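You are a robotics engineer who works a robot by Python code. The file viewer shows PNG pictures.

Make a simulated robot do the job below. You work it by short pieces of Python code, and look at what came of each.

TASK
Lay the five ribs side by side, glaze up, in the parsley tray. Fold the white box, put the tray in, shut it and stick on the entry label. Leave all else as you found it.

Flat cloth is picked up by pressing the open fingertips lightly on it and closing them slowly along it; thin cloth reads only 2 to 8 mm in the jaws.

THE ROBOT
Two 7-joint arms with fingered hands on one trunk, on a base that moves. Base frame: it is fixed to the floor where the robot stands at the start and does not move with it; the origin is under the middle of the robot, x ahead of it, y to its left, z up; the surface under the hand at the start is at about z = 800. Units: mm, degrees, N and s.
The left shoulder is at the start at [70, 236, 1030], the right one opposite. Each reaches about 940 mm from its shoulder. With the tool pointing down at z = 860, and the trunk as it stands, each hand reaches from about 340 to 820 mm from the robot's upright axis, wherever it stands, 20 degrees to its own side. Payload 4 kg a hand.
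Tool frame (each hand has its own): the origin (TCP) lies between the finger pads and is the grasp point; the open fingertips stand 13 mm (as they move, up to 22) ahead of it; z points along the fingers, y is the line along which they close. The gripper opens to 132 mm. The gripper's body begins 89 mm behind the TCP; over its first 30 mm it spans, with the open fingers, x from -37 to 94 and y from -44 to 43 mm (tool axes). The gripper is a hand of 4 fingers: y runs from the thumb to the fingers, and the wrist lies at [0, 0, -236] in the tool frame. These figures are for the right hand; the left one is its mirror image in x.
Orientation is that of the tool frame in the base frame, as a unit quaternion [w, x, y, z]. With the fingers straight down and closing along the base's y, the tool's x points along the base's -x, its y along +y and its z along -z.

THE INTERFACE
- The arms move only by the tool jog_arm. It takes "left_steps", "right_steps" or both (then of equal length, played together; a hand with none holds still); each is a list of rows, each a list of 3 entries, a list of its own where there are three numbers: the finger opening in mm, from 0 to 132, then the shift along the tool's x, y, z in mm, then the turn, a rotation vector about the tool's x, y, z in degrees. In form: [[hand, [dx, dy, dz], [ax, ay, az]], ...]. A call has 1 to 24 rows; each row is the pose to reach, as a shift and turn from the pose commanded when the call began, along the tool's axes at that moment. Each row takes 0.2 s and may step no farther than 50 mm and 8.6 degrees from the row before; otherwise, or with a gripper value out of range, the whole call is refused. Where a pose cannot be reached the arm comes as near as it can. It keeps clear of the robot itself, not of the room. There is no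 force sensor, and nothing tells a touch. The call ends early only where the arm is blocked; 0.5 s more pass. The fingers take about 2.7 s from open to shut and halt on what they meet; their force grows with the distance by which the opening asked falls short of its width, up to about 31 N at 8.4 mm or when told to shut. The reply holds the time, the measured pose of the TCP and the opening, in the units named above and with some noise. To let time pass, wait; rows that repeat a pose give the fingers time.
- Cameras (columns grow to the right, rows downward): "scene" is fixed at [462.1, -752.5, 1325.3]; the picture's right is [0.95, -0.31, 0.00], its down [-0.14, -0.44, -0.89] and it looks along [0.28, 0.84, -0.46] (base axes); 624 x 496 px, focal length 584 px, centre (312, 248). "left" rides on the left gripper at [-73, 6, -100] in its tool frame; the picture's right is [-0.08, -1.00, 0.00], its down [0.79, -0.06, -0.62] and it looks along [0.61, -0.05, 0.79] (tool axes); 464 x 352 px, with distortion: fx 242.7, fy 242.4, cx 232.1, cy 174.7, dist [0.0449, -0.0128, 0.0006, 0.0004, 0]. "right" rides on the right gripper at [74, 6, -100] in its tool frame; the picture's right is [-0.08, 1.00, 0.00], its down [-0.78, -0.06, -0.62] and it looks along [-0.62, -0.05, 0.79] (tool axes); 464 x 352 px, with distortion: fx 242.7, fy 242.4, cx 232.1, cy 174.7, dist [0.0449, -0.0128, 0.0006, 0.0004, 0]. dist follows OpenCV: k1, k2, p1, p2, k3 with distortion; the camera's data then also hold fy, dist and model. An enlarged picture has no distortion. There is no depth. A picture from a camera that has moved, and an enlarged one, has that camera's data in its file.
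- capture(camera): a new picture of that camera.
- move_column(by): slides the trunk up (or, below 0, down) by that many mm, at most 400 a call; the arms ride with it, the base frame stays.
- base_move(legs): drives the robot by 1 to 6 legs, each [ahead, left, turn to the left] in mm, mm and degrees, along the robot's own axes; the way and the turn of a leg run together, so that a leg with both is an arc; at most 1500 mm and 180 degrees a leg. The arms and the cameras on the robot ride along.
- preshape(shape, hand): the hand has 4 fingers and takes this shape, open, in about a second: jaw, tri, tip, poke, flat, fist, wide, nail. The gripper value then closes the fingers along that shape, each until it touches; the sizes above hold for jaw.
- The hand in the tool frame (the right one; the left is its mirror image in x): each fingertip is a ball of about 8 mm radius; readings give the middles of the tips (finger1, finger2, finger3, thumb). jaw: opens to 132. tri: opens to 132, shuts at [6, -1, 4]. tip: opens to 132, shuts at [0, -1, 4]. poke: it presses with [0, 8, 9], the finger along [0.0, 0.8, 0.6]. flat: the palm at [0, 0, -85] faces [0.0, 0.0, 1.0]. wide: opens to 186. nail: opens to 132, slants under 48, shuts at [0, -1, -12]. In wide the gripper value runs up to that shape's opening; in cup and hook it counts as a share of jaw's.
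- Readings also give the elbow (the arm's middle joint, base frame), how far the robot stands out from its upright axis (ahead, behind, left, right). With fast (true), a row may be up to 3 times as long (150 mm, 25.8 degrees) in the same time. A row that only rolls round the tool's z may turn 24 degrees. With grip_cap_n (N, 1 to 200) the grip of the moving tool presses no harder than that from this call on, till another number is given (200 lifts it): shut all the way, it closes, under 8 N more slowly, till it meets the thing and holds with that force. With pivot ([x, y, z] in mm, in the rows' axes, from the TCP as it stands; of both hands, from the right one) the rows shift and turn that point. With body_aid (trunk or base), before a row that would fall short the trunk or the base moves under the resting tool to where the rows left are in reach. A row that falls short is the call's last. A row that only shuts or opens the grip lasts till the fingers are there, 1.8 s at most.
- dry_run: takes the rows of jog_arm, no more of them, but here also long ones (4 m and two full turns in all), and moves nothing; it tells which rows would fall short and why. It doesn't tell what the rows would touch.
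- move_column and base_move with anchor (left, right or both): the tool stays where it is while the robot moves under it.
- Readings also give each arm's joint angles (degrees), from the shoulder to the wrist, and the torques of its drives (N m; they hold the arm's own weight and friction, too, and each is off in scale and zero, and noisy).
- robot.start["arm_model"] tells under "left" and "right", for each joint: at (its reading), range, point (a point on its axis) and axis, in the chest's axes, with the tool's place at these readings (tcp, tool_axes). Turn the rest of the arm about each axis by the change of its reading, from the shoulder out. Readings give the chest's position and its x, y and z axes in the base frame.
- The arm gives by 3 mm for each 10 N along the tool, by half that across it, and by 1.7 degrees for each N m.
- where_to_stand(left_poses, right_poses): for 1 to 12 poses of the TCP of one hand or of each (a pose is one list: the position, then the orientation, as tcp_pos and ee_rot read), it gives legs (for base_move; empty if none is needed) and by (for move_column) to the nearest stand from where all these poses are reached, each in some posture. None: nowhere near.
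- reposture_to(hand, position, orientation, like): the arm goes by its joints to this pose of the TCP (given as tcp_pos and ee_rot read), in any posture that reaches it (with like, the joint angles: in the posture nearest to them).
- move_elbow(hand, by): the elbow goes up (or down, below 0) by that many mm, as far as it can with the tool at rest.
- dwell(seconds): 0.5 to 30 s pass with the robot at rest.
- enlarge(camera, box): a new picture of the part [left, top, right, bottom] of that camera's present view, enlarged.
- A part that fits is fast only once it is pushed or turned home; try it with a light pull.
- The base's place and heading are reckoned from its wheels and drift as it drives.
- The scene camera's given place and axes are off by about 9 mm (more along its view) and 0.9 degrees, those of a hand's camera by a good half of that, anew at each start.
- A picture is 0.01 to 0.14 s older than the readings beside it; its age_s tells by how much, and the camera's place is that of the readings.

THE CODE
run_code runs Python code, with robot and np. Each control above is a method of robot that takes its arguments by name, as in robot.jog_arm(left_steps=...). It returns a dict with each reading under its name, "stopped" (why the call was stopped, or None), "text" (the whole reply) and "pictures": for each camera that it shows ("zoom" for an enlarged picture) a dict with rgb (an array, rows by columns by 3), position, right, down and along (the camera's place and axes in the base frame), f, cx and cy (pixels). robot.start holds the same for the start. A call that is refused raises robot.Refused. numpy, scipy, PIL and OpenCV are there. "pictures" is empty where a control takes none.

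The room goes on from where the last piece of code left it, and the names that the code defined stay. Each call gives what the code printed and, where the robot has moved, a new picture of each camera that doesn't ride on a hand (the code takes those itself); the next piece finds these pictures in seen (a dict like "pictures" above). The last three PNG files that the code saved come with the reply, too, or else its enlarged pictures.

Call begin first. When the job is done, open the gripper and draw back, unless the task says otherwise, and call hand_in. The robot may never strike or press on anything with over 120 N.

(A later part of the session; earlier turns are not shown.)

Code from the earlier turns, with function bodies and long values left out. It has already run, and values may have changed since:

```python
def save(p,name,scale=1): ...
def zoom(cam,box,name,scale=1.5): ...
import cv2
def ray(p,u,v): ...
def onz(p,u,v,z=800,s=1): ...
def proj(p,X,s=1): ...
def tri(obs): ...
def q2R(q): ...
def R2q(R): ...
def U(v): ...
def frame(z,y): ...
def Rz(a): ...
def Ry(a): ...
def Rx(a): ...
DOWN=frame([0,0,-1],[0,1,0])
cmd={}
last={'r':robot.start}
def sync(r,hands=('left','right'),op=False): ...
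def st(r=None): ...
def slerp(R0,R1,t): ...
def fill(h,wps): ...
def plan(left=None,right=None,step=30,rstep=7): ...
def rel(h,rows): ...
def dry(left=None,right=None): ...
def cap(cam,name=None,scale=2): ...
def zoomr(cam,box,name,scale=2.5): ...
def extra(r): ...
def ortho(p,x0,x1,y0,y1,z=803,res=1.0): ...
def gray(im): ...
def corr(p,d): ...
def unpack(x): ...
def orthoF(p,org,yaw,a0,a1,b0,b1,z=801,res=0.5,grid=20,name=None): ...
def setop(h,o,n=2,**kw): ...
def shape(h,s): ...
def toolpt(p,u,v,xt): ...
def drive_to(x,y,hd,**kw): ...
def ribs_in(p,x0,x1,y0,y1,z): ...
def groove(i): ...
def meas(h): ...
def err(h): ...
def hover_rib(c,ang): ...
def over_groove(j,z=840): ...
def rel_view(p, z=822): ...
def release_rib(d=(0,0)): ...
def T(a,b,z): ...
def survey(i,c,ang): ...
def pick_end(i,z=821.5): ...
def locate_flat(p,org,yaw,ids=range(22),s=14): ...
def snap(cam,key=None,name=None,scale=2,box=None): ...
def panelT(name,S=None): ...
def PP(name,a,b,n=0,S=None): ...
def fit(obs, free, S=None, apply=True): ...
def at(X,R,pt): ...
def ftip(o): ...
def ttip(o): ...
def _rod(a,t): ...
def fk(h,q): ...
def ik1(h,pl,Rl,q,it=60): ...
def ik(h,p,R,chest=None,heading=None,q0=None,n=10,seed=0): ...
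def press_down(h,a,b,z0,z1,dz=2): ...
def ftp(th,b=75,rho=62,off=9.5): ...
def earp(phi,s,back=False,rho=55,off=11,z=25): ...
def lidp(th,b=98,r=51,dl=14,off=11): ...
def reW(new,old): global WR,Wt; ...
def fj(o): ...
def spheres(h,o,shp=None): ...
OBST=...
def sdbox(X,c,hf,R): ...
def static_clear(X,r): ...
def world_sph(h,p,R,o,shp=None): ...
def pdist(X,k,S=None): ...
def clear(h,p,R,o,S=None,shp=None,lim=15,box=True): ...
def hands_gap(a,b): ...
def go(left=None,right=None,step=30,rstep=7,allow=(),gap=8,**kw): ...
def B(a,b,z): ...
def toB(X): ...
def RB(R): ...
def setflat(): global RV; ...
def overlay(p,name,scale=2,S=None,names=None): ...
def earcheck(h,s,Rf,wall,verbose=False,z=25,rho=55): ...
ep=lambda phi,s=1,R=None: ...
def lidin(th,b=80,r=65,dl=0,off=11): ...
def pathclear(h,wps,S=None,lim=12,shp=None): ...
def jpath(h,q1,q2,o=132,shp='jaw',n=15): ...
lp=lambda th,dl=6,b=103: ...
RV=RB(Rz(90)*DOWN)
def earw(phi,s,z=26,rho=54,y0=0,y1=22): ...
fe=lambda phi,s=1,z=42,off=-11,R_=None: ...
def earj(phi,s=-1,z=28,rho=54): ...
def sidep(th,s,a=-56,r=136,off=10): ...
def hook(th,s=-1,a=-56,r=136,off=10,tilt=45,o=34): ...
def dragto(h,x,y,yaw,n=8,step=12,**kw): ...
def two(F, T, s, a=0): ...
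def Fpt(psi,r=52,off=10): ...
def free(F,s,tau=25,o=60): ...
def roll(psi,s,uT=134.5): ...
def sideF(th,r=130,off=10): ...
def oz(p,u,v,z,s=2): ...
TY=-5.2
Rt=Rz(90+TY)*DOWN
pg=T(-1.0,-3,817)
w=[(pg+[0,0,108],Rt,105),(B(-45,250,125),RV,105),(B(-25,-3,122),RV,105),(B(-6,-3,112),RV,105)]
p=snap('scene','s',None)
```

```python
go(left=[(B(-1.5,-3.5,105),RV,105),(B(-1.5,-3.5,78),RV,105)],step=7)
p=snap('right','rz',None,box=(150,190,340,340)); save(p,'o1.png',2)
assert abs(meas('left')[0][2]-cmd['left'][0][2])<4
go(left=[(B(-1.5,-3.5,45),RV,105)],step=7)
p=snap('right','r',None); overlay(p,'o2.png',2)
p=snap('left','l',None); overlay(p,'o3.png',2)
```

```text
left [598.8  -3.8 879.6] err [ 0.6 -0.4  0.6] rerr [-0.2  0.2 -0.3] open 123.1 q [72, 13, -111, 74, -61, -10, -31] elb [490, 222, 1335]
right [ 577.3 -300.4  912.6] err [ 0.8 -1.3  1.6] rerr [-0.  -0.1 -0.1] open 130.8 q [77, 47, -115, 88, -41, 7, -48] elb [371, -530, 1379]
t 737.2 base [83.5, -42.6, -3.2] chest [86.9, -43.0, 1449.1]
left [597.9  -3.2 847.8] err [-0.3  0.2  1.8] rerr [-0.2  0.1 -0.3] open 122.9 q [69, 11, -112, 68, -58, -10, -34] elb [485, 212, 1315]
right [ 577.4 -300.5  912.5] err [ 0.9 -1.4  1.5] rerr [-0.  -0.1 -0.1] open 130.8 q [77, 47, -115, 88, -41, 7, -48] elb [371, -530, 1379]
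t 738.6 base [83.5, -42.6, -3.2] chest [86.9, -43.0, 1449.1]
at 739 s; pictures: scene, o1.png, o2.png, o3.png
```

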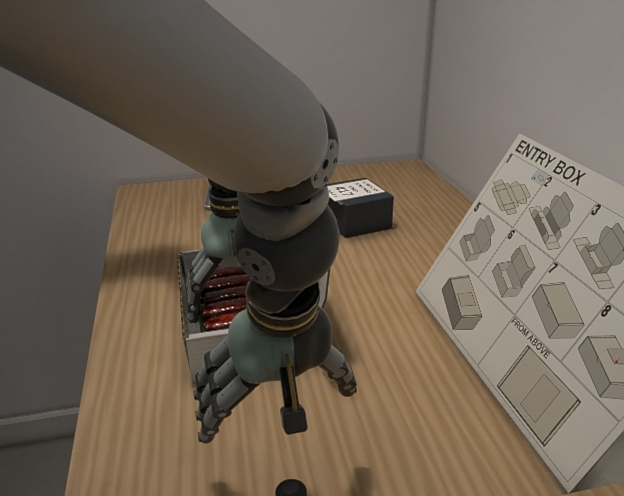

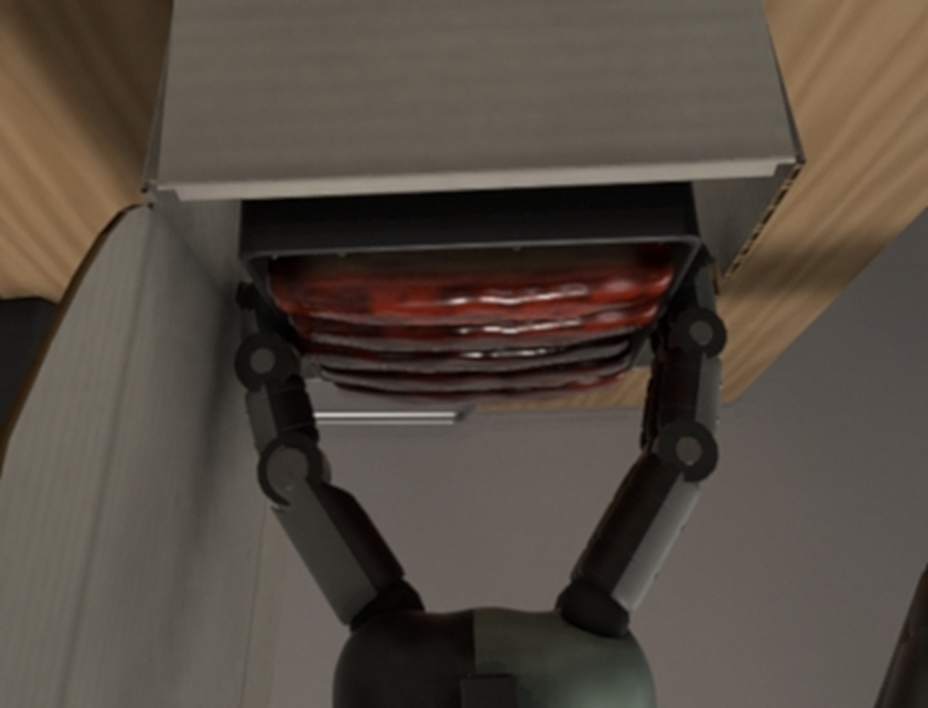

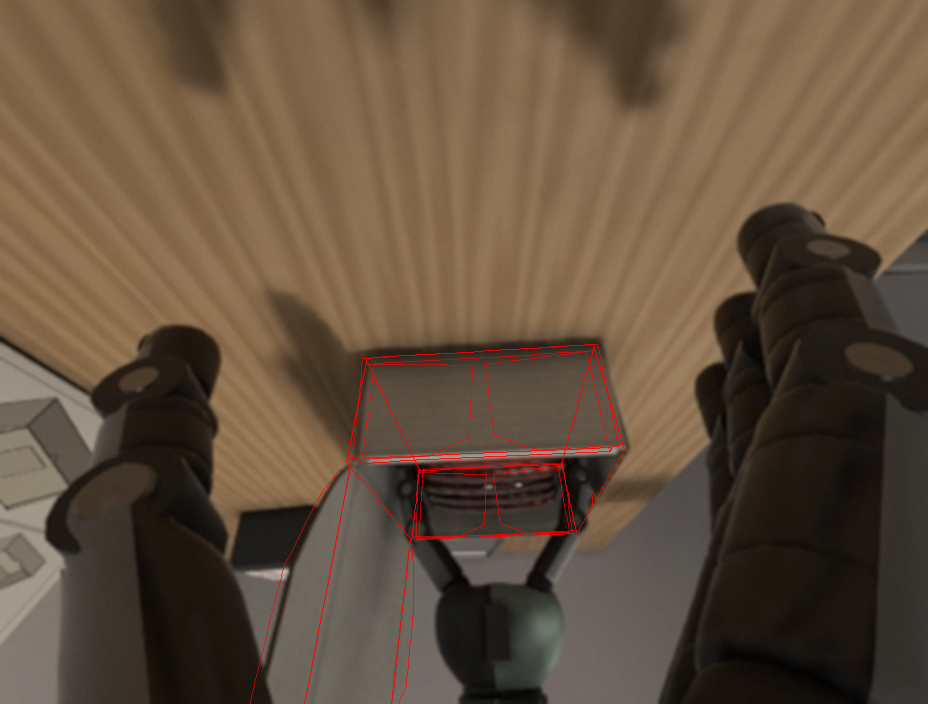

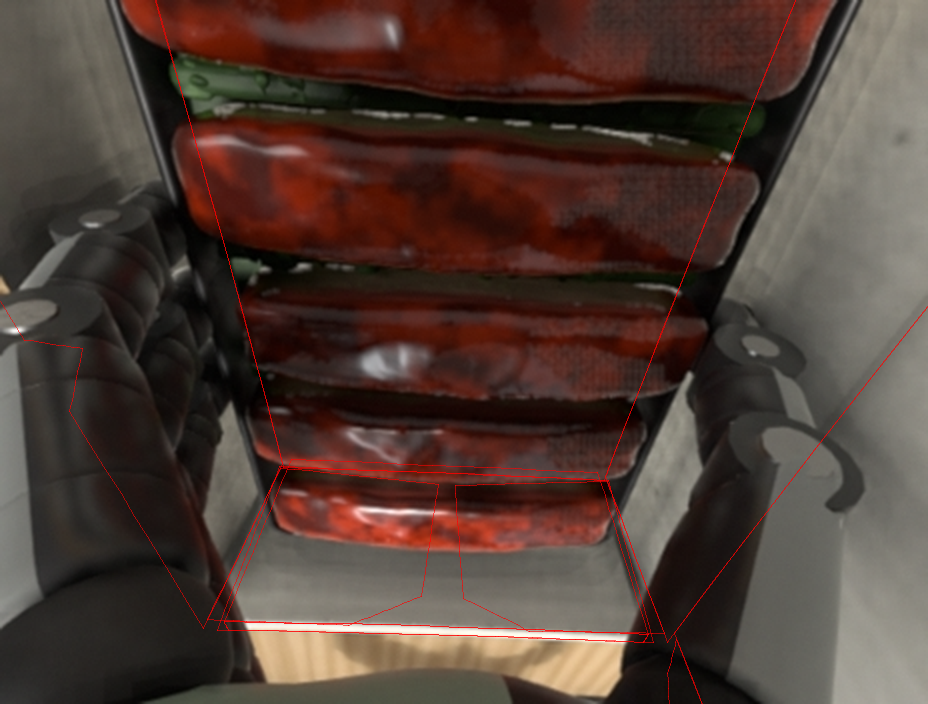

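```python
go(left=[(B(-1,-3.5,26),RV,105),(B(-1,-3.5,20),RV,105),(B(-1,-3.5,16.5),RV,105),(B(-1,-3.5,16.5),RV,105)],step=5)
print(last['r']['left_fingertips'])
p=snap('left','l',None); overlay(p,'o1.png',2)
go(left=[(B(-1,-3.5,17),RV,127)]*4)
print(last['r']['left_fingertips'])
p=snap('left','l',None); overlay(p,'o2.png',2)
p=snap('right','r',None); overlay(p,'o3.png',2)
```

```text
left [599.7  -2.5 820.9] err [1.  0.9 3.4] rerr [-0.  -0.2 -0.3] open 122.8 q [66, 9, -114, 62, -55, -9, -36] elb [479, 198, 1298]
right [ 577.1 -300.5  912.8] err [ 0.6 -1.4  1.8] rerr [-0.  -0.1 -0.1] open 130.8 q [77, 47, -115, 88, -41, 7, -48] elb [371, -530, 1379]
t 740.5 base [83.5, -42.6, -3.2] chest [86.3, -43.0, 1449.2]
[[-22.4, 69.0, 6.0], [0.3, 68.9, 4.6], [22.6, 69.2, 5.1], [0.6, -71.1, 4.0]]
left [600.2  -4.1 820.2] err [ 1.5 -0.7  2.2] rerr [-0.2 -0.3 -0.3] open 127.1 q [66, 9, -114, 62, -55, -9, -36] elb [479, 198, 1298]
right [ 577.2 -300.5  912.6] err [ 0.7 -1.4  1.6] rerr [-0.  -0.1 -0.1] open 130.8 q [77, 47, -115, 88, -41, 7, -48] elb [370, -530, 1375]
t 742.2 base [83.5, -42.6, -3.2] chest [86.2, -42.9, 1449.1]
[[-23.1, 69.6, 5.5], [0.1, 70.4, 6.0], [23.5, 69.2, 5.6], [0.0, -70.7, 5.3]]
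at 742 s; pictures: scene, o1.png, o2.png, o3.png
```

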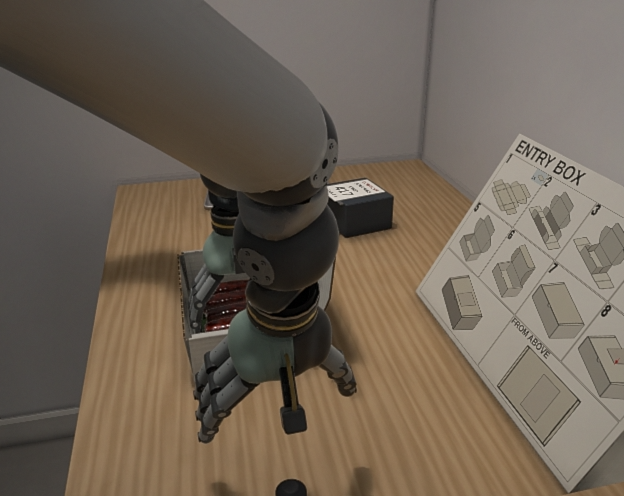

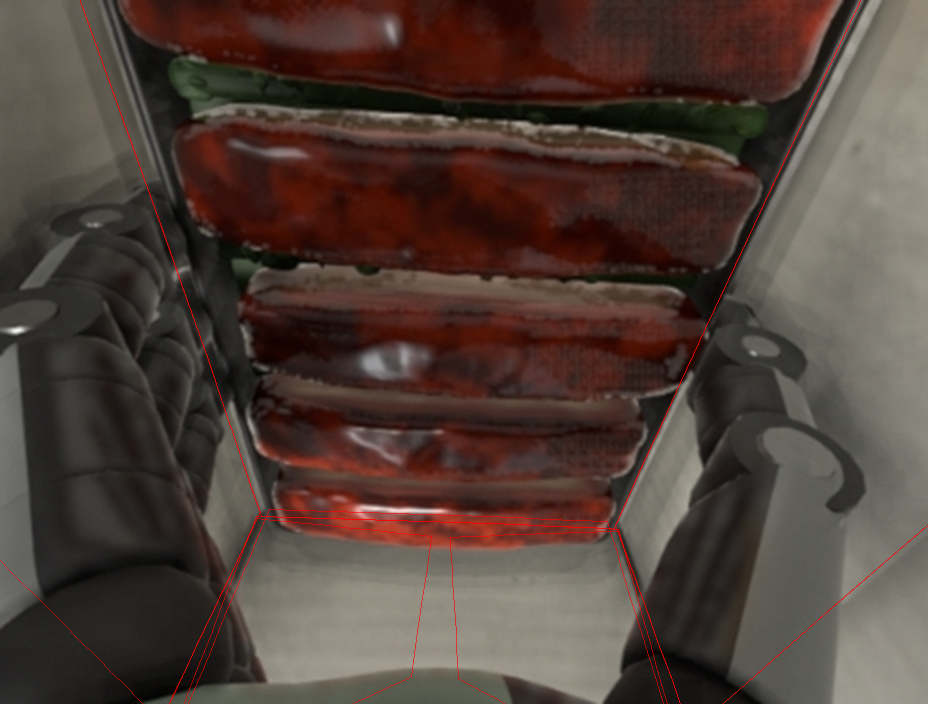

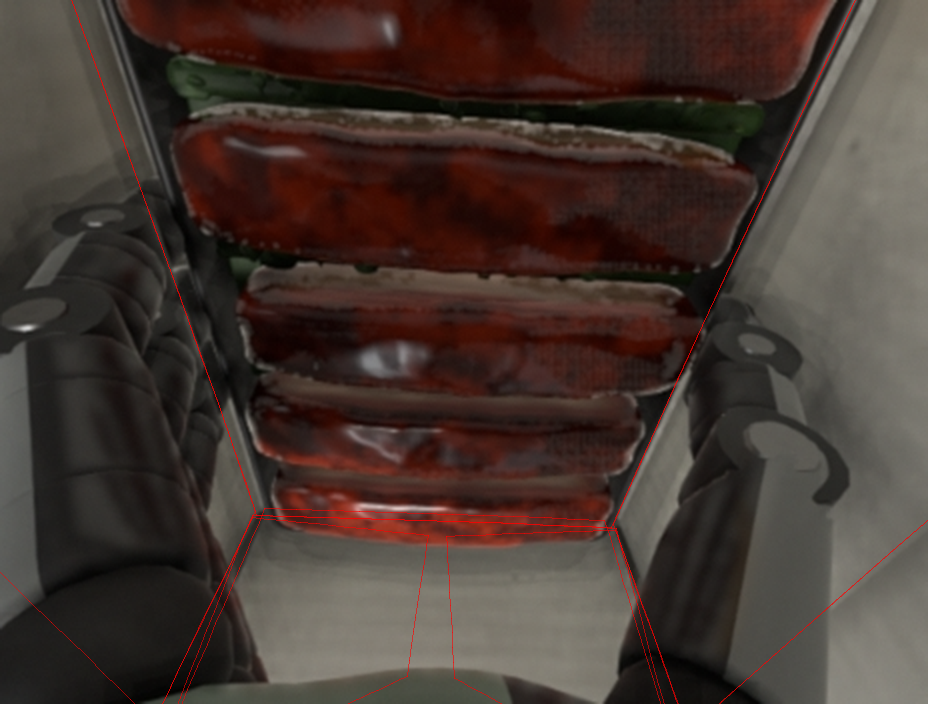

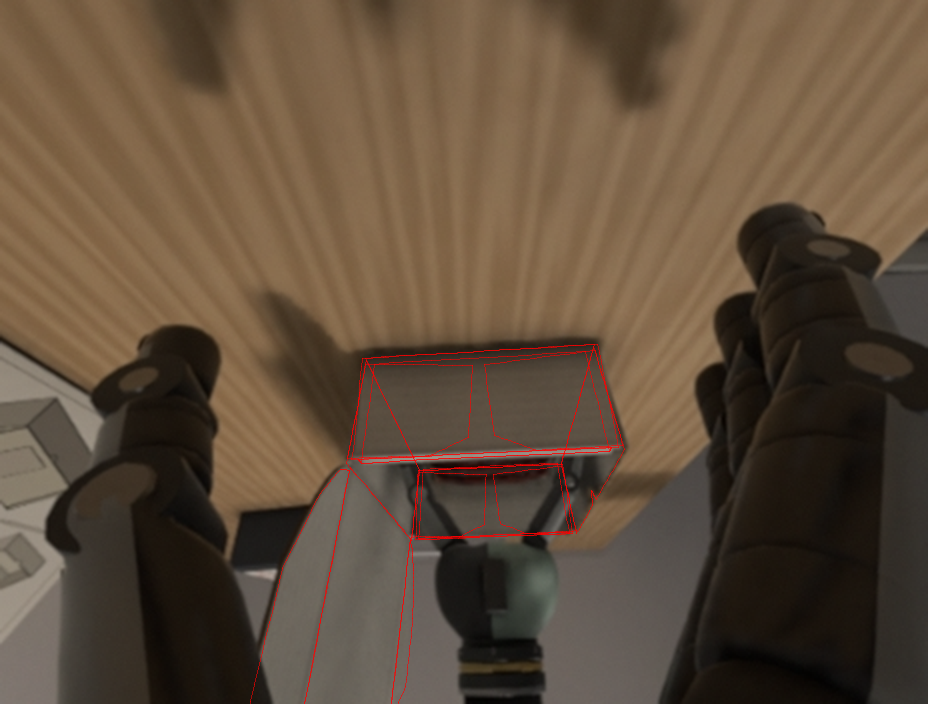

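```python
go(left=[(B(-1,-3.5,z),RV,127) for z in (21,24,27,30)],step=5)
print(last['r']['left_fingertips'])
p=snap('left','l',None); overlay(p,'o2.png',2)
p=snap('right','r',None); overlay(p,'o3.png',2)
```

```text
left [599.4  -3.4 830.2] err [ 0.7  0.  -0.8] rerr [-0.4  0.1 -0.3] open 127.0 q [67, 10, -113, 64, -56, -9, -36] elb [480, 206, 1302]
right [ 577.5 -300.5  912.6] err [ 1.  -1.4  1.6] rerr [-0.  -0.1 -0.1] open 130.8 q [77, 47, -115, 88, -41, 7, -48] elb [370, -532, 1377]
t 743.5 base [83.4, -42.7, -3.2] chest [87.0, -42.9, 1449.0]
[[-23.1, 69.6, 5.5], [0.1, 70.4, 6.0], [22.3, 72.2, 5.5], [0.0, -70.7, 5.3]]
at 743 s; pictures: scene, o2.png, o3.png
```

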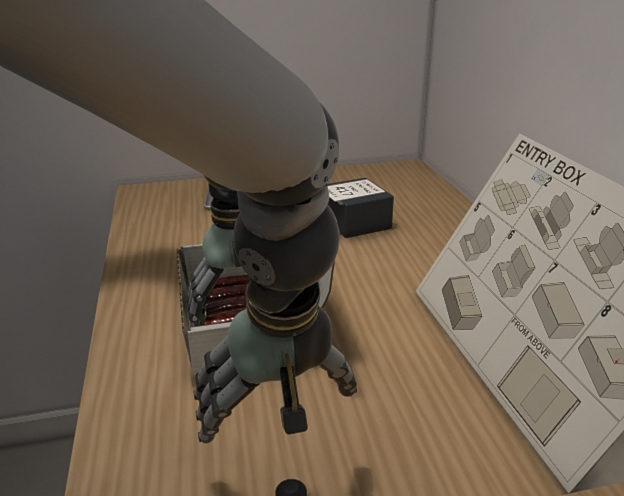

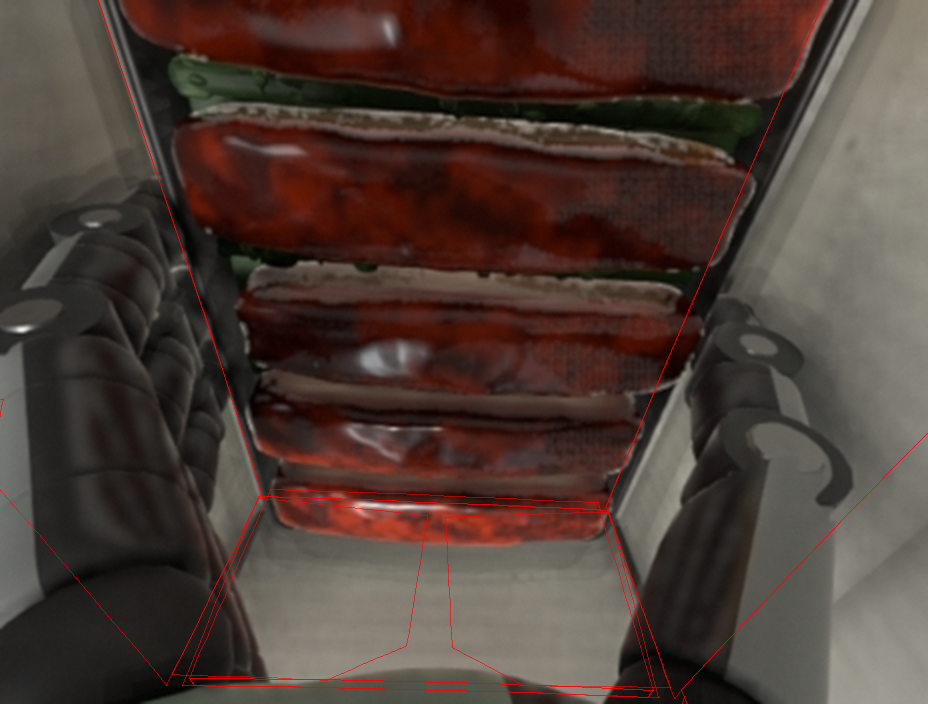

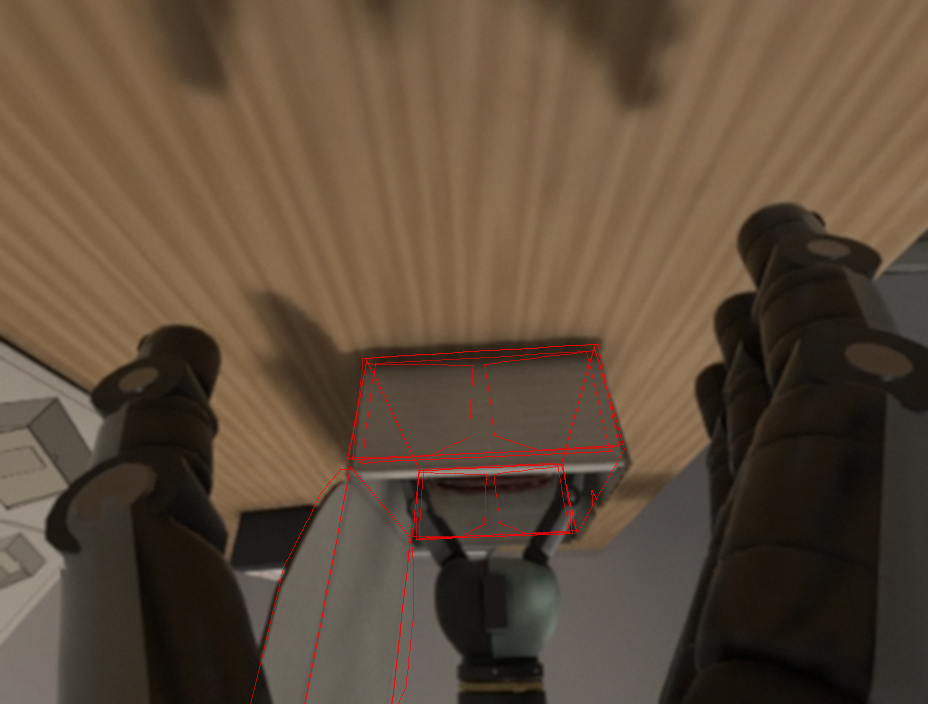

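```python
go(left=[(B(-1,-3.5,z),RV,127) for z in (26,22,19,18,18)],step=5)
Rp=RB(Rx(22)*DOWN)
pp=at(B(-5,-120.5,52),Rp,(0,-1,4.5))
w=[(B(-30,-270,125),RB(Rx(22)*Rz(45)*DOWN),80),(pp+[-10,-40,70],Rp,50),(pp+Rp.apply([0,0,-50]),Rp,44),(pp,Rp,44)]
wc=pathclear('right',w,lim=5); print([hands_gap(cmd['left'],x) for x in w])
go(right=w,step=20,quiet=True)
p=snap('right','r',None); overlay(p,'o3.png',2)
```

```text
left [598.8  -3.4 820.7] err [0.1 0.  1.7] rerr [-0.1 -0.2 -0.1] open 128.2 q [66, 9, -113, 62, -55, -9, -37] elb [477, 199, 1297]
right [ 577.  -300.3  912.7] err [ 0.5 -1.2  1.7] rerr [-0.  -0.1 -0.1] open 130.8 q [77, 47, -115, 88, -41, 7, -48] elb [371, -530, 1378]
t 744.8 base [83.4, -42.6, -3.2] chest [86.8, -43.1, 1450.1]
path 22 {}
[(143, 'body', 'fT'), (39, 'body', 'f2'), (16, 'body', 'f2'), (7, 'body', 'f1')]
NOT MOVED, clearance: {'hands': (7, 'body', 'f1', 18)}
Traceback (most recent call last):
  File "code167", line 6, in <module>
    go(right=w,step=20,quiet=True)
    ~~^^^^^^^^^^^^^^^^^^^^^^^^^^^^
  File "code84", line 53, in go
    if bad: print('NOT MOVED, clearance:',bad); raise RuntimeError('clearance')
                                                ^^^^^^^^^^^^^^^^^^^^^^^^^^^^^^^
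RuntimeError: clearance
at 745 s; pictures: scene
```

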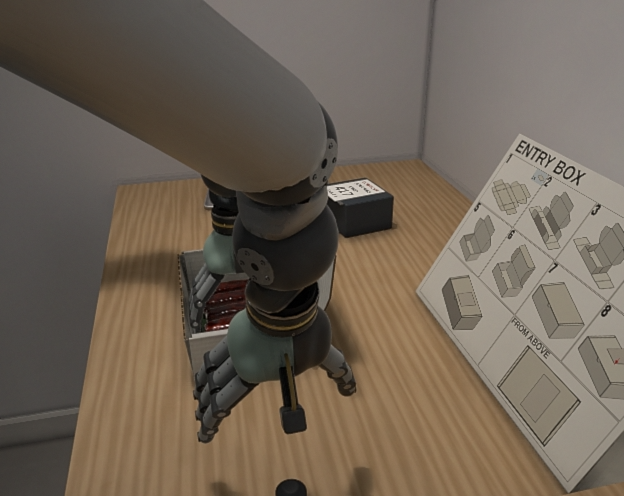

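```python
Rp=RB(Rx(30)*DOWN)
pp=at(B(-8,-120.5,56),Rp,(0,-1,4.5))
w=[(B(-30,-270,125),RB(Rx(25)*Rz(45)*DOWN),80),(pp+[-10,-40,70],Rp,44),(pp+[0,-8,40],Rp,36),(pp,Rp,36)]
wc=pathclear('right',w,lim=5); print([hands_gap(cmd['left'],x) for x in w])
go(right=w,step=20,quiet=True)
p=snap('right','r',None); overlay(p,'o3.png',2)
```

```text
path 21 {}
[(143, 'body', 'fT'), (47, 'body', 'f2'), (13, 'body', 'f2'), (14, 'body', 'f1')]
at 749 s; pictures: scene, o3.png
```

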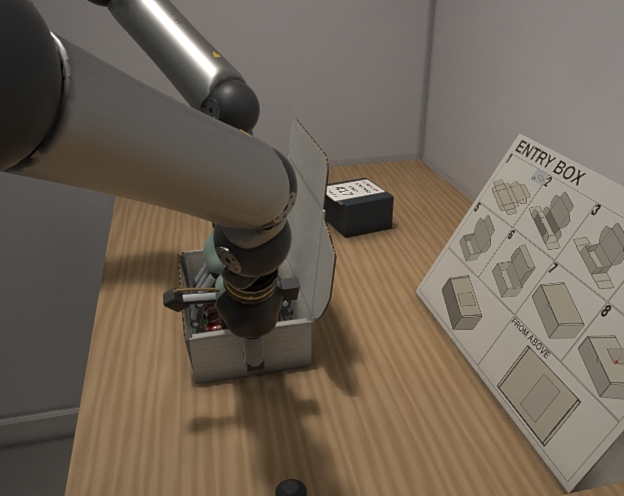

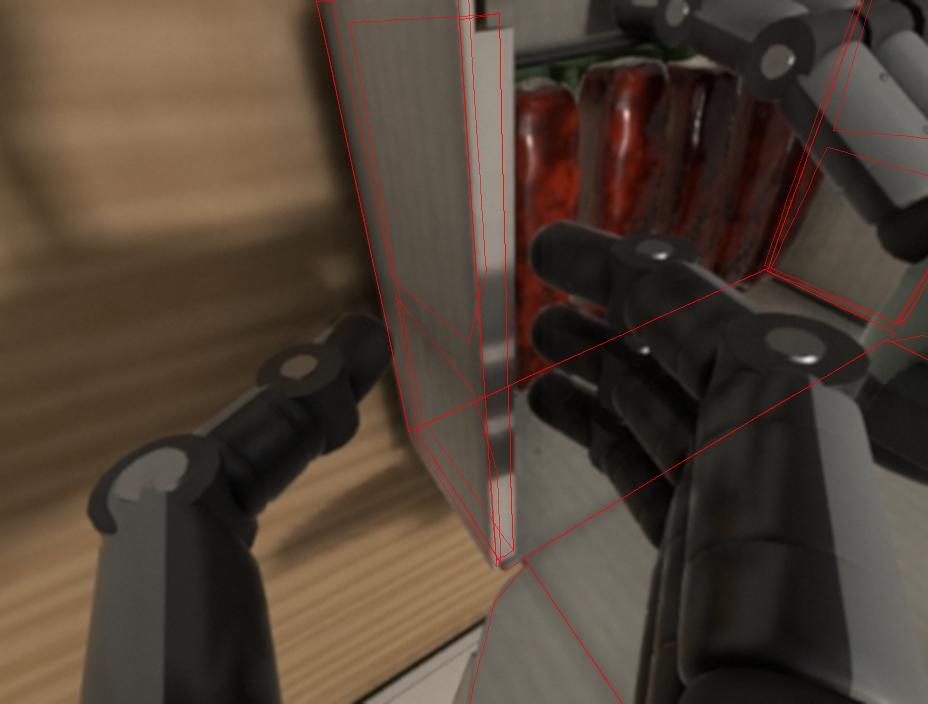

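```python
go(left=[(B(-0.5,-3.5,18.5),RV,124)]*4,grip_cap_n=1.5)
print(last['r']['left_fingertips'])
p=snap('right','r',None); overlay(p,'o1.png',2)
go(left=[(B(-0.5,-3.5,z),RV,124) for z in (21,24,27,30)],step=5)
print(last['r']['left_fingertips'])
p=snap('right','r',None); overlay(p,'o2.png',2)
p=snap('left','l',None); overlay(p,'o3.png',2)
```

```text
left [598.8  -3.4 820.9] err [-0.4  0.   1.4] rerr [-0.3 -0.1 -0.3] open 128.9 q [66, 9, -113, 62, -55, -9, -37] elb [477, 198, 1301]
right [ 583.8 -120.6  863. ] err [1.3 0.3 1.6] rerr [-0.2  0.2  0.2] open 36.0 q [57, 31, -96, 77, -40, 1, 39] elb [393, -446, 1279]
t 750.3 base [83.5, -42.7, -3.2] chest [86.8, -43.3, 1452.8]
[[-23.1, 69.6, 5.5], [0.1, 70.4, 6.0], [22.3, 69.9, 5.5], [0.0, -70.7, 5.3]]
left [600.1  -2.4 833.1] err [0.9 1.  2.1] rerr [-0.2  0.1 -0.3] open 128.2 q [67, 10, -113, 64, -56, -9, -36] elb [479, 202, 1308]
right [ 584.2 -120.5  863. ] err [1.7 0.4 1.6] rerr [-0.2  0.2  0.2] open 36.0 q [57, 31, -96, 77, -40, 1, 39] elb [394, -444, 1278]
t 751.4 base [83.5, -42.6, -3.2] chest [87.3, -44.0, 1453.2]
[[-23.1, 69.6, 5.5], [0.1, 70.4, 6.0], [22.3, 69.9, 5.5], [-0.4, -72.1, 4.7]]
at 751 s; pictures: scene, o1.png, o2.png, o3.png
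```

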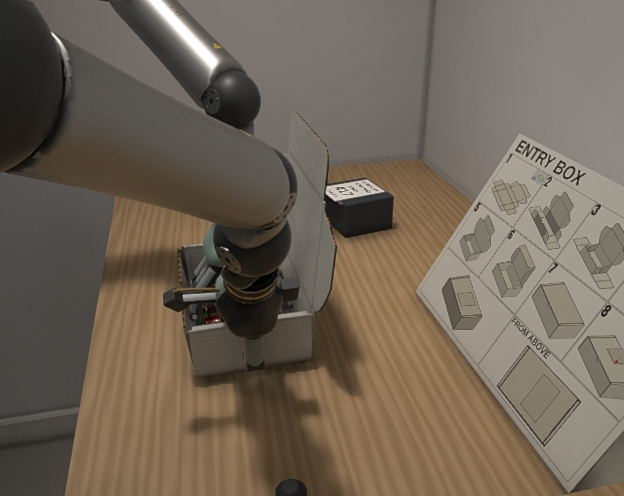

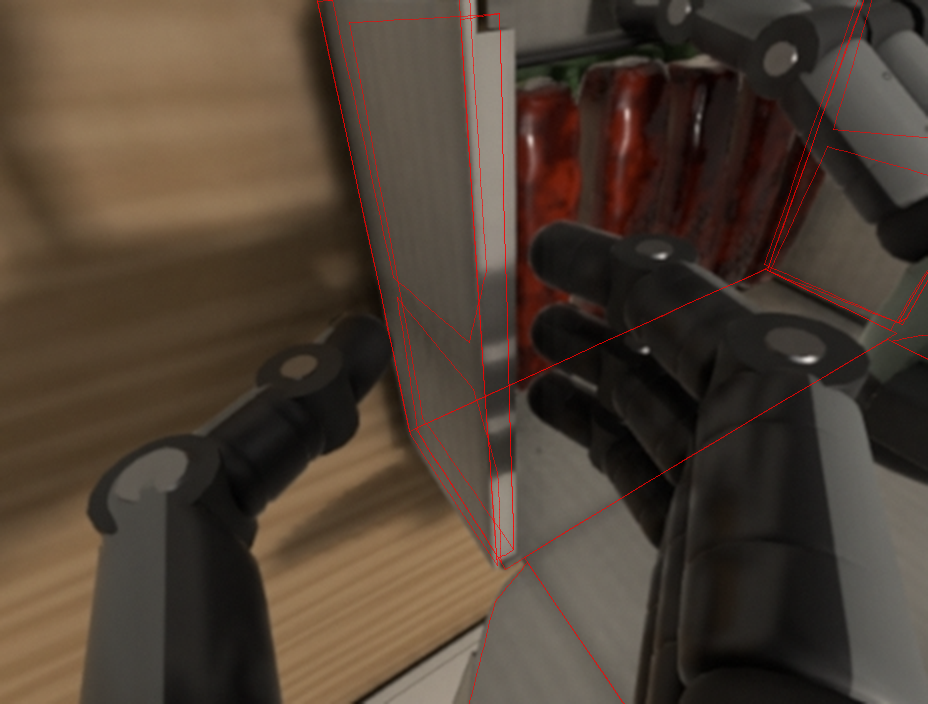

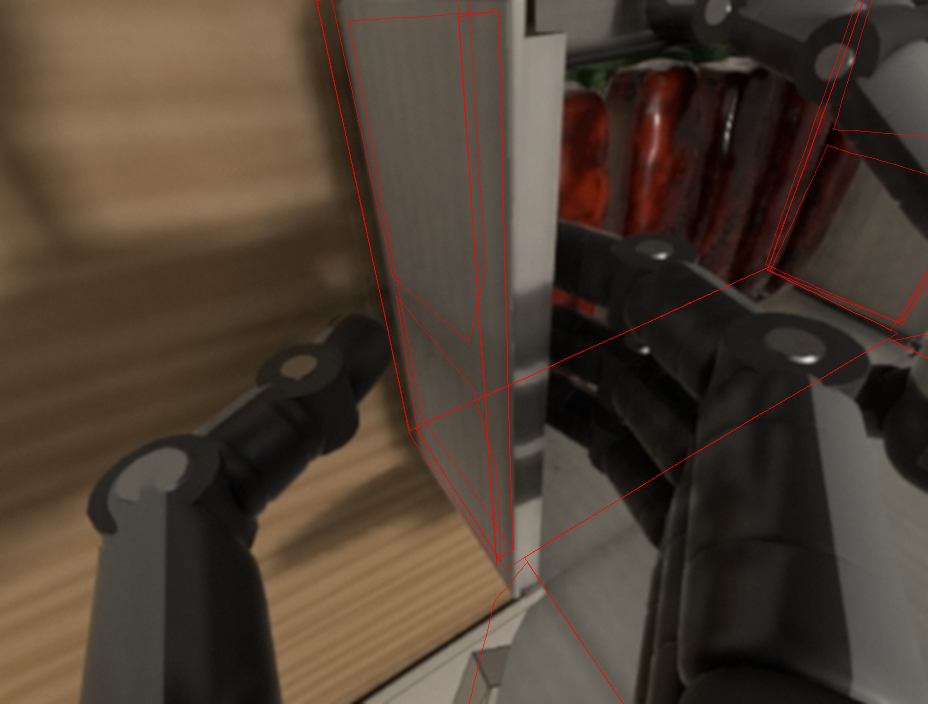

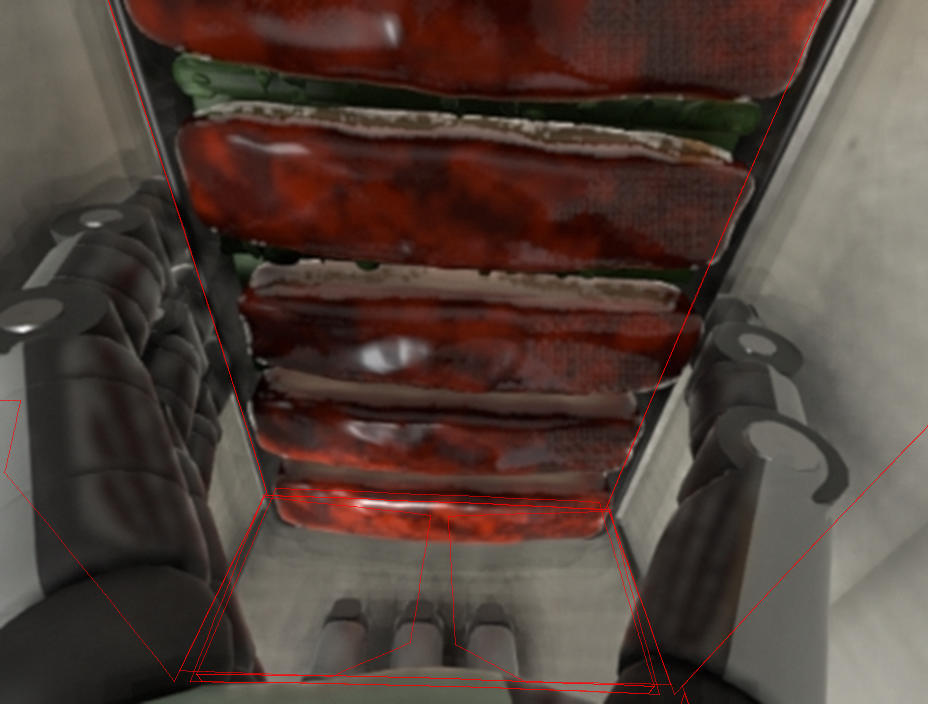

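```python
go(left=[(B(-0.5,-3.5,z),RV,124) for z in (26,22,19,18.5)],step=5,quiet=True)
go(left=[(B(-0.5,-3.5,18.5),RV,110)]*4,grip_cap_n=10)
print(last['r']['left_fingertips'])
go(left=[(B(-0.5,-3.5,19),RV,124.5)]*4)
print(last['r']['left_fingertips'])
go(left=[(B(-0.5,-3.5,z),RV,124.5) for z in (21,23,25,27)],step=5)
print(last['r']['left_fingertips'])
p=snap('right','r',None); overlay(p,'o2.png',2)
p=snap('left','l',None); overlay(p,'o3.png',2)
```

```text
left [600.7  -2.4 821.2] err [1.5 1.  1.7] rerr [-0.1 -0.1 -0.3] open 126.3 q [66, 9, -113, 62, -55, -9, -37] elb [478, 199, 1300]
right [ 584.  -120.4  862.9] err [1.5 0.5 1.5] rerr [-0.2  0.2  0.2] open 36.0 q [57, 31, -96, 77, -40, 1, 39] elb [394, -444, 1278]
t 753.5 base [83.5, -42.7, -3.2] chest [87.1, -44.1, 1453.2]
[[-23.1, 69.6, 5.5], [0.1, 70.4, 6.0], [22.3, 69.9, 5.5], [0.5, -70.7, 5.2]]
left [600.8  -2.4 821.5] err [1.6 1.  1.5] rerr [-0.2  0.  -0.3] open 127.6 q [66, 9, -113, 62, -55, -9, -37] elb [478, 199, 1300]
right [ 584.  -120.5  862.9] err [1.5 0.4 1.5] rerr [-0.2  0.2  0.2] open 36.0 q [57, 31, -96, 77, -40, 1, 39] elb [394, -444, 1278]
t 754.5 base [83.5, -42.6, -3.2] chest [87.0, -44.1, 1453.2]
[[-23.1, 69.6, 5.5], [0.1, 70.4, 6.0], [22.3, 69.9, 5.5], [0.5, -70.7, 5.2]]
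left [599.5  -3.1 829.9] err [0.3 0.3 1.9] rerr [-0.2  0.  -0.3] open 127.7 q [67, 10, -113, 63, -56, -9, -36] elb [480, 199, 1306]
right [ 584.  -120.5  862.9] err [1.5 0.4 1.5] rerr [-0.2  0.2  0.2] open 36.0 q [57, 31, -96, 77, -40, 1, 39] elb [394, -444, 1278]
t 755.7 base [83.4, -42.6, -3.2] chest [87.0, -44.0, 1453.2]
[[-23.1, 69.6, 5.5], [0.1, 70.4, 6.0], [22.3, 69.9, 5.5], [0.5, -70.7, 5.2]]
at 756 s; pictures: scene, o2.png, o3.png
```

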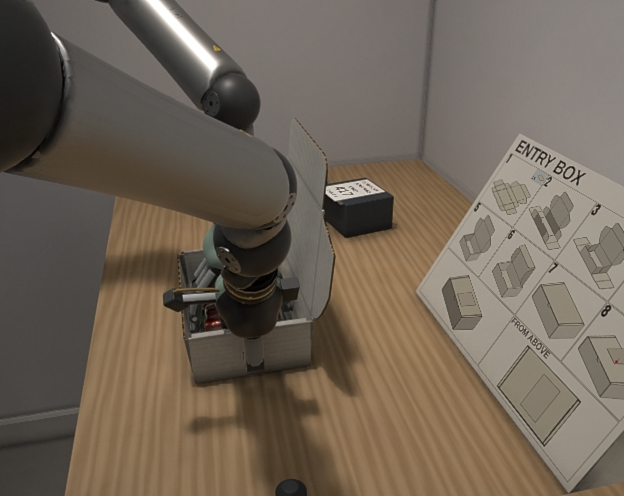

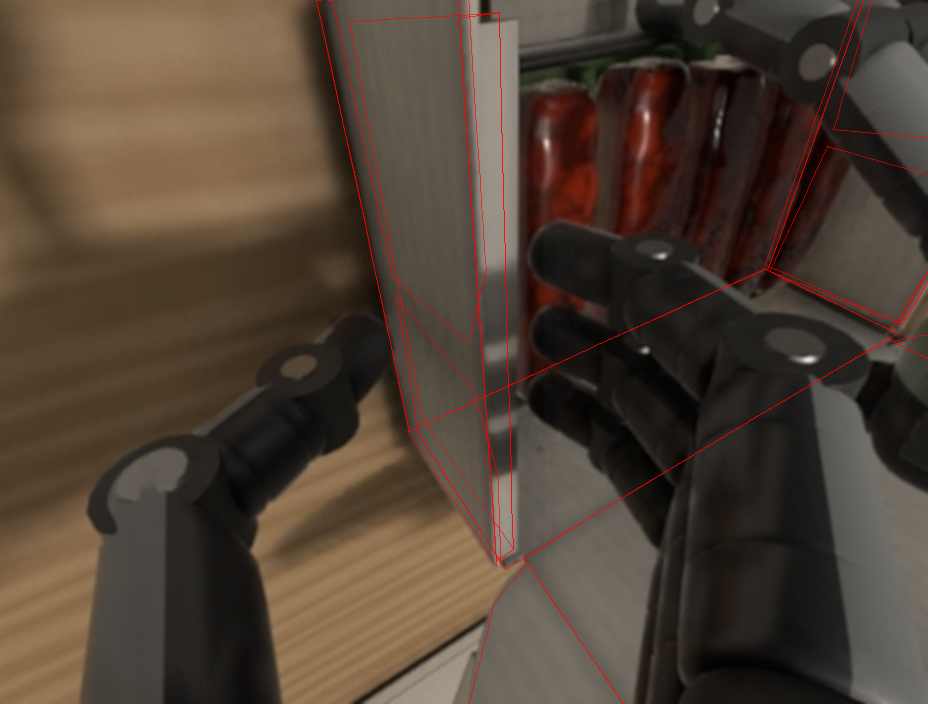

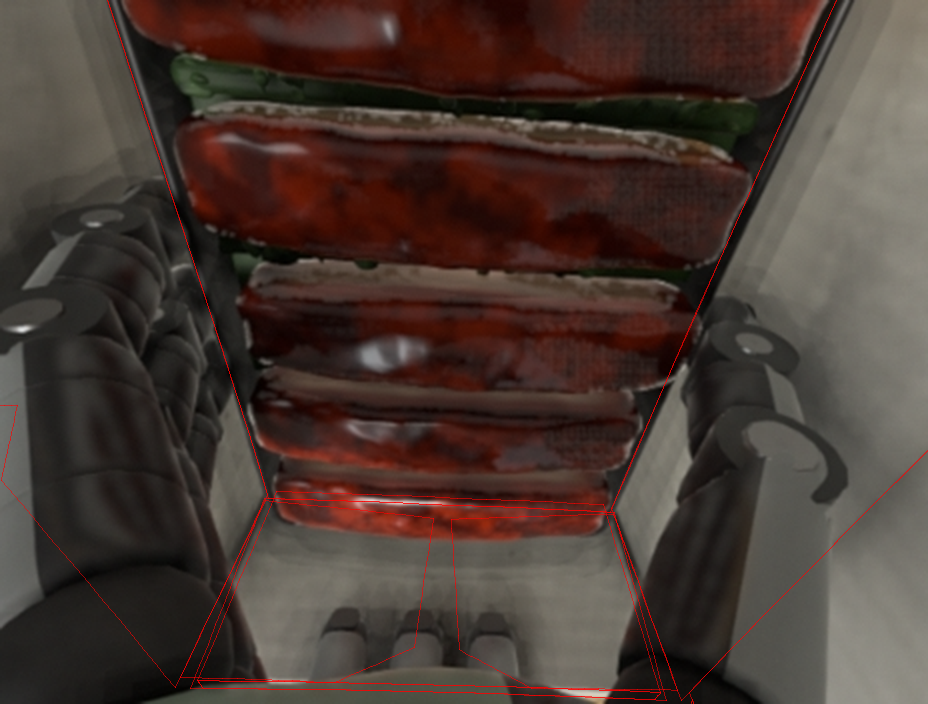

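```python
def g2(p): return cv2.cvtColor(p['rgb'].astype(np.uint8),cv2.COLOR_RGB2GRAY).astype(np.float32)
import cv2
ref=g2(snap('left','l0',None))[200:280,130:310]
go(left=[(B(0,-3.5,26),RV,124.5)],quiet=True)
for cap in (5,3.5,2.5,1.8,1.0):
    go(left=[(B(0,-3.5,26),RV,124.5)]*3,grip_cap_n=cap,quiet=True)
    im=g2(snap('left','l',None))[200:280,130:310]
    print(cap,last['r']['left_opening'],np.round(cv2.phaseCorrelate(ref,im)[0],1))
p=snap('right','r',None); overlay(p,'o2.png',2)
p=snap('left','l',None); overlay(p,'o3.png',2)
```

```text
5 127.5 [-0.  0.]
3.5 127.4 [ -0.4 -11.3]
2.5 125.3 [ 3.7 -9.9]
1.8 125.3 [  3.7 -10.2]
1.0 126.6 [  4.  -10.5]
at 760 s; pictures: scene, o2.png, o3.png
```

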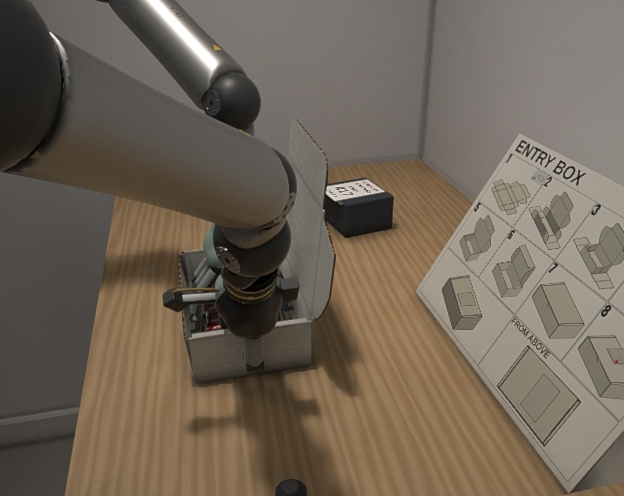

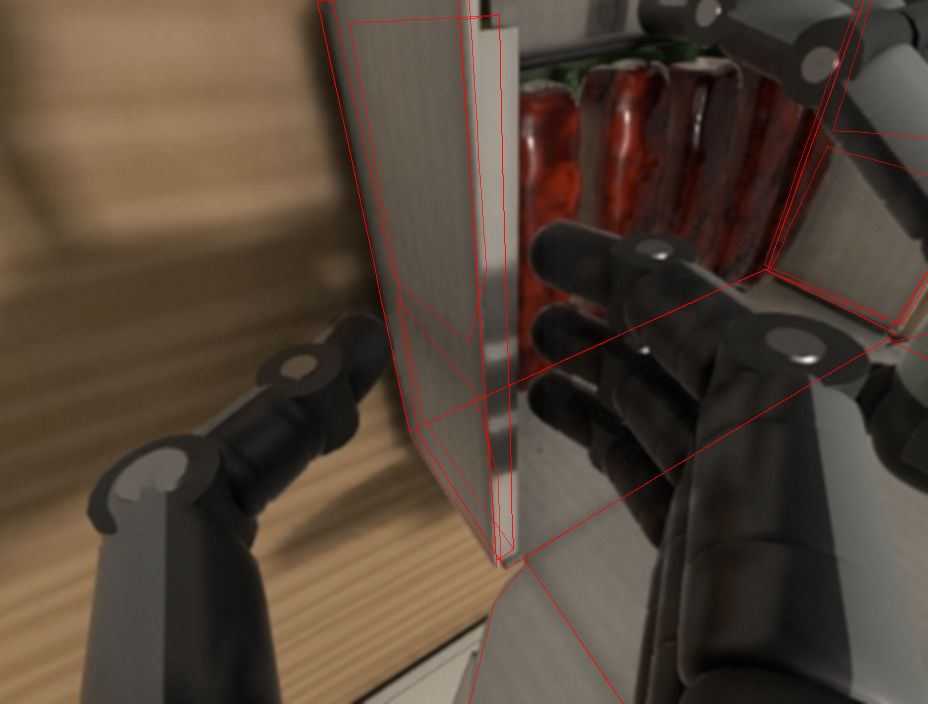

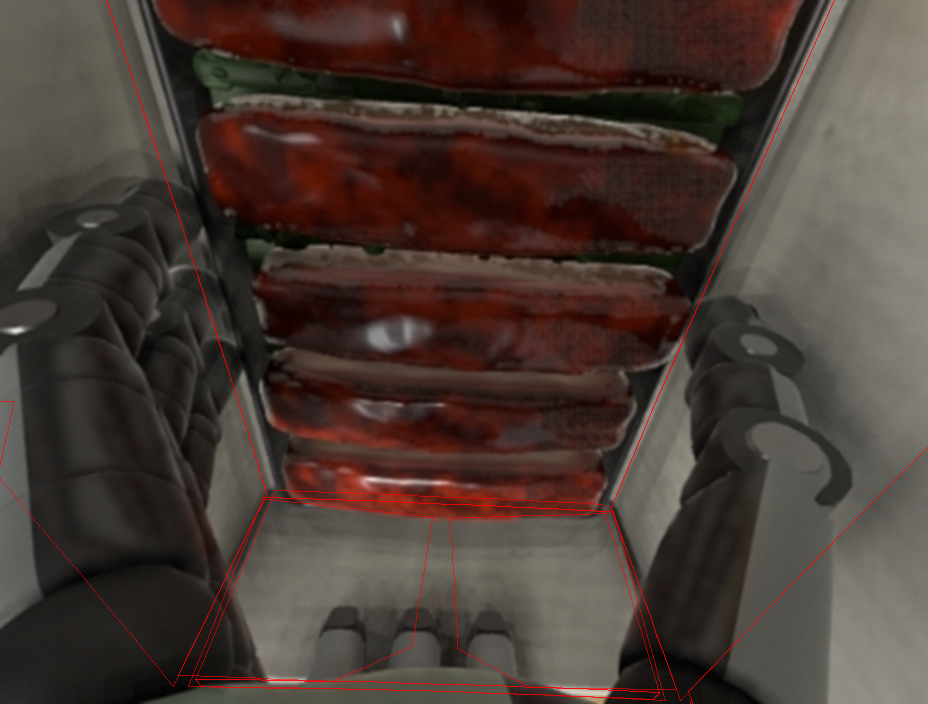

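```python
go(left=[(B(0,-3.5,z),RV,124.5) for z in (29,32,35,38)],step=5)
print(last['r']['left_fingertips'])
p=snap('right','r',None); overlay(p,'o2.png',2)
p=snap('left','l',None); overlay(p,'o3.png',2)
```

```text
left [600.8  -2.3 840.2] err [1.1 1.2 1.2] rerr [-0.2  0.1 -0.3] open 127.3 q [68, 11, -112, 65, -57, -10, -35] elb [481, 210, 1310]
right [ 583.9 -120.4  863. ] err [1.4 0.5 1.6] rerr [-0.2  0.2  0.2] open 36.0 q [57, 31, -96, 77, -40, 1, 39] elb [392, -447, 1279]
t 761.1 base [83.5, -42.6, -3.2] chest [86.1, -43.0, 1451.9]
[[-22.8, 70.9, 5.3], [-0.1, 70.2, 5.2], [23.7, 68.7, 6.6], [0.3, -72.3, 4.7]]
at 761 s; pictures: scene, o2.png, o3.png
```

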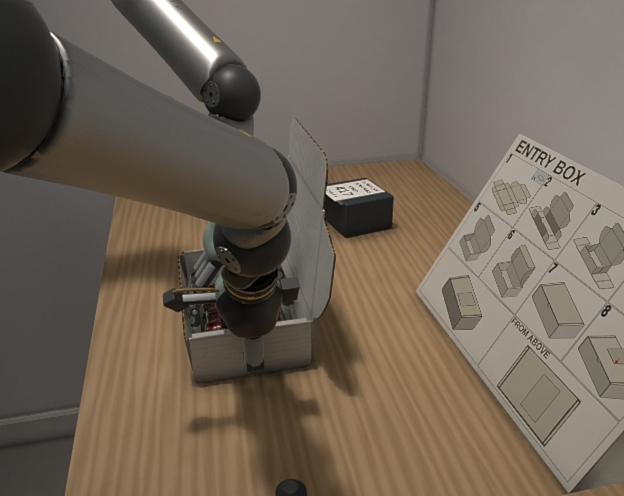

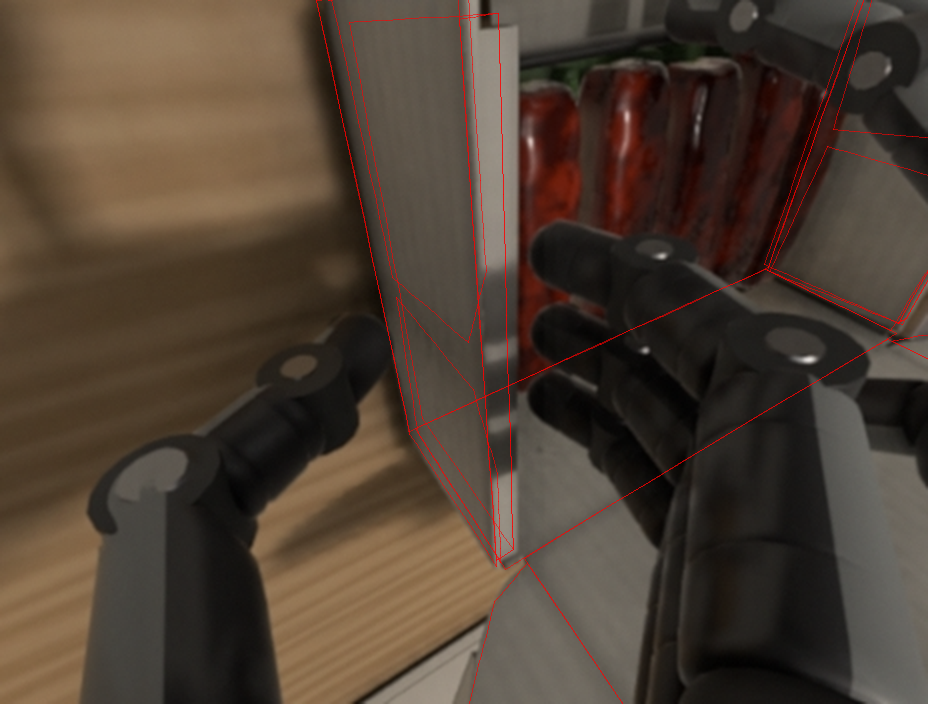

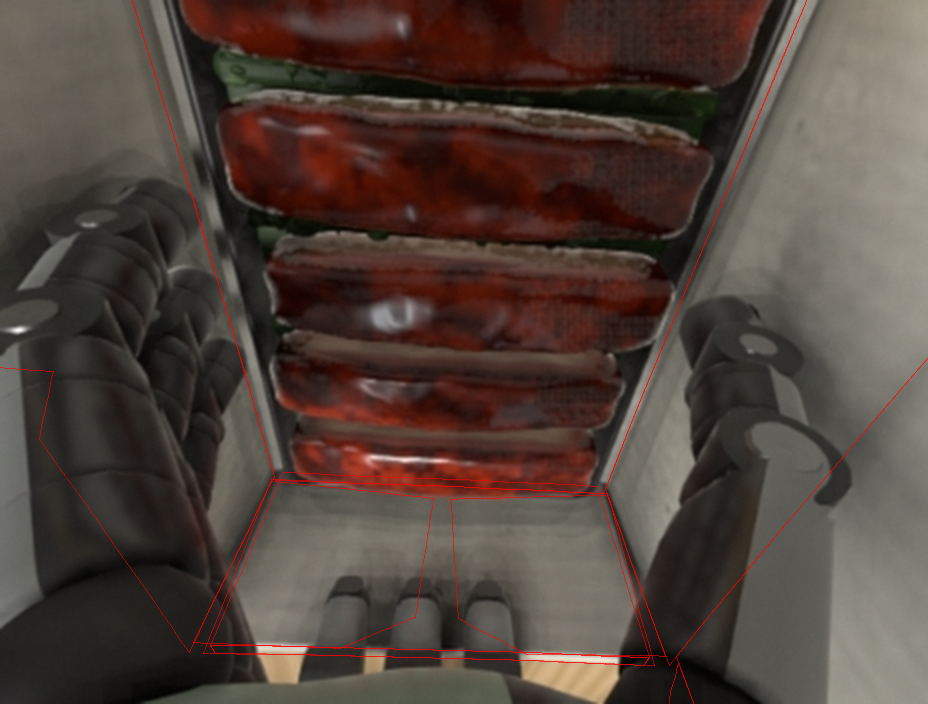

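```python
go(left=[(B(0,-3.5,50),RV,124.5),(B(-1,-3.5,62),RV,116),(B(-3,-3.5,90),RV,110),(B(-12,5,125),RV,110)],step=10,grip_cap_n=200,quiet=True)
go(right=[(pp+[0,-8,45],Rp,36),(pp+[-10,-60,80],Rp,44),(B(-40,-270,140),RB(Rx(15)*Rz(60)*DOWN),90)],step=20,quiet=True)
go(left=[(B(-15,40,150),RV,110)])
p=snap('left','l',None); overlay(p,'o1.png',2)
p=snap('scene','s',None); overlay(p,'o2.png',2)
p=snap('right','r',None); overlay(p,'o3.png',2)
```

```text
left [588.6  43.5 951.5] err [0.4 2.4 0.5] rerr [-0.4  0.1 -0.3] open 109.0 q [79, 24, -108, 90, -67, -10, -26] elb [493, 287, 1381]
right [ 538.6 -266.1  941.9] err [-0.3 -0.1  0.9] rerr [-0.5  0.1  0. ] open 86.8 q [75, 49, -108, 101, -52, -6, -11] elb [363, -537, 1377]
t 768.3 base [83.5, -42.6, -3.2] chest [85.8, -42.1, 1451.5]
at 768 s; pictures: scene, o1.png, o2.png, o3.png
```

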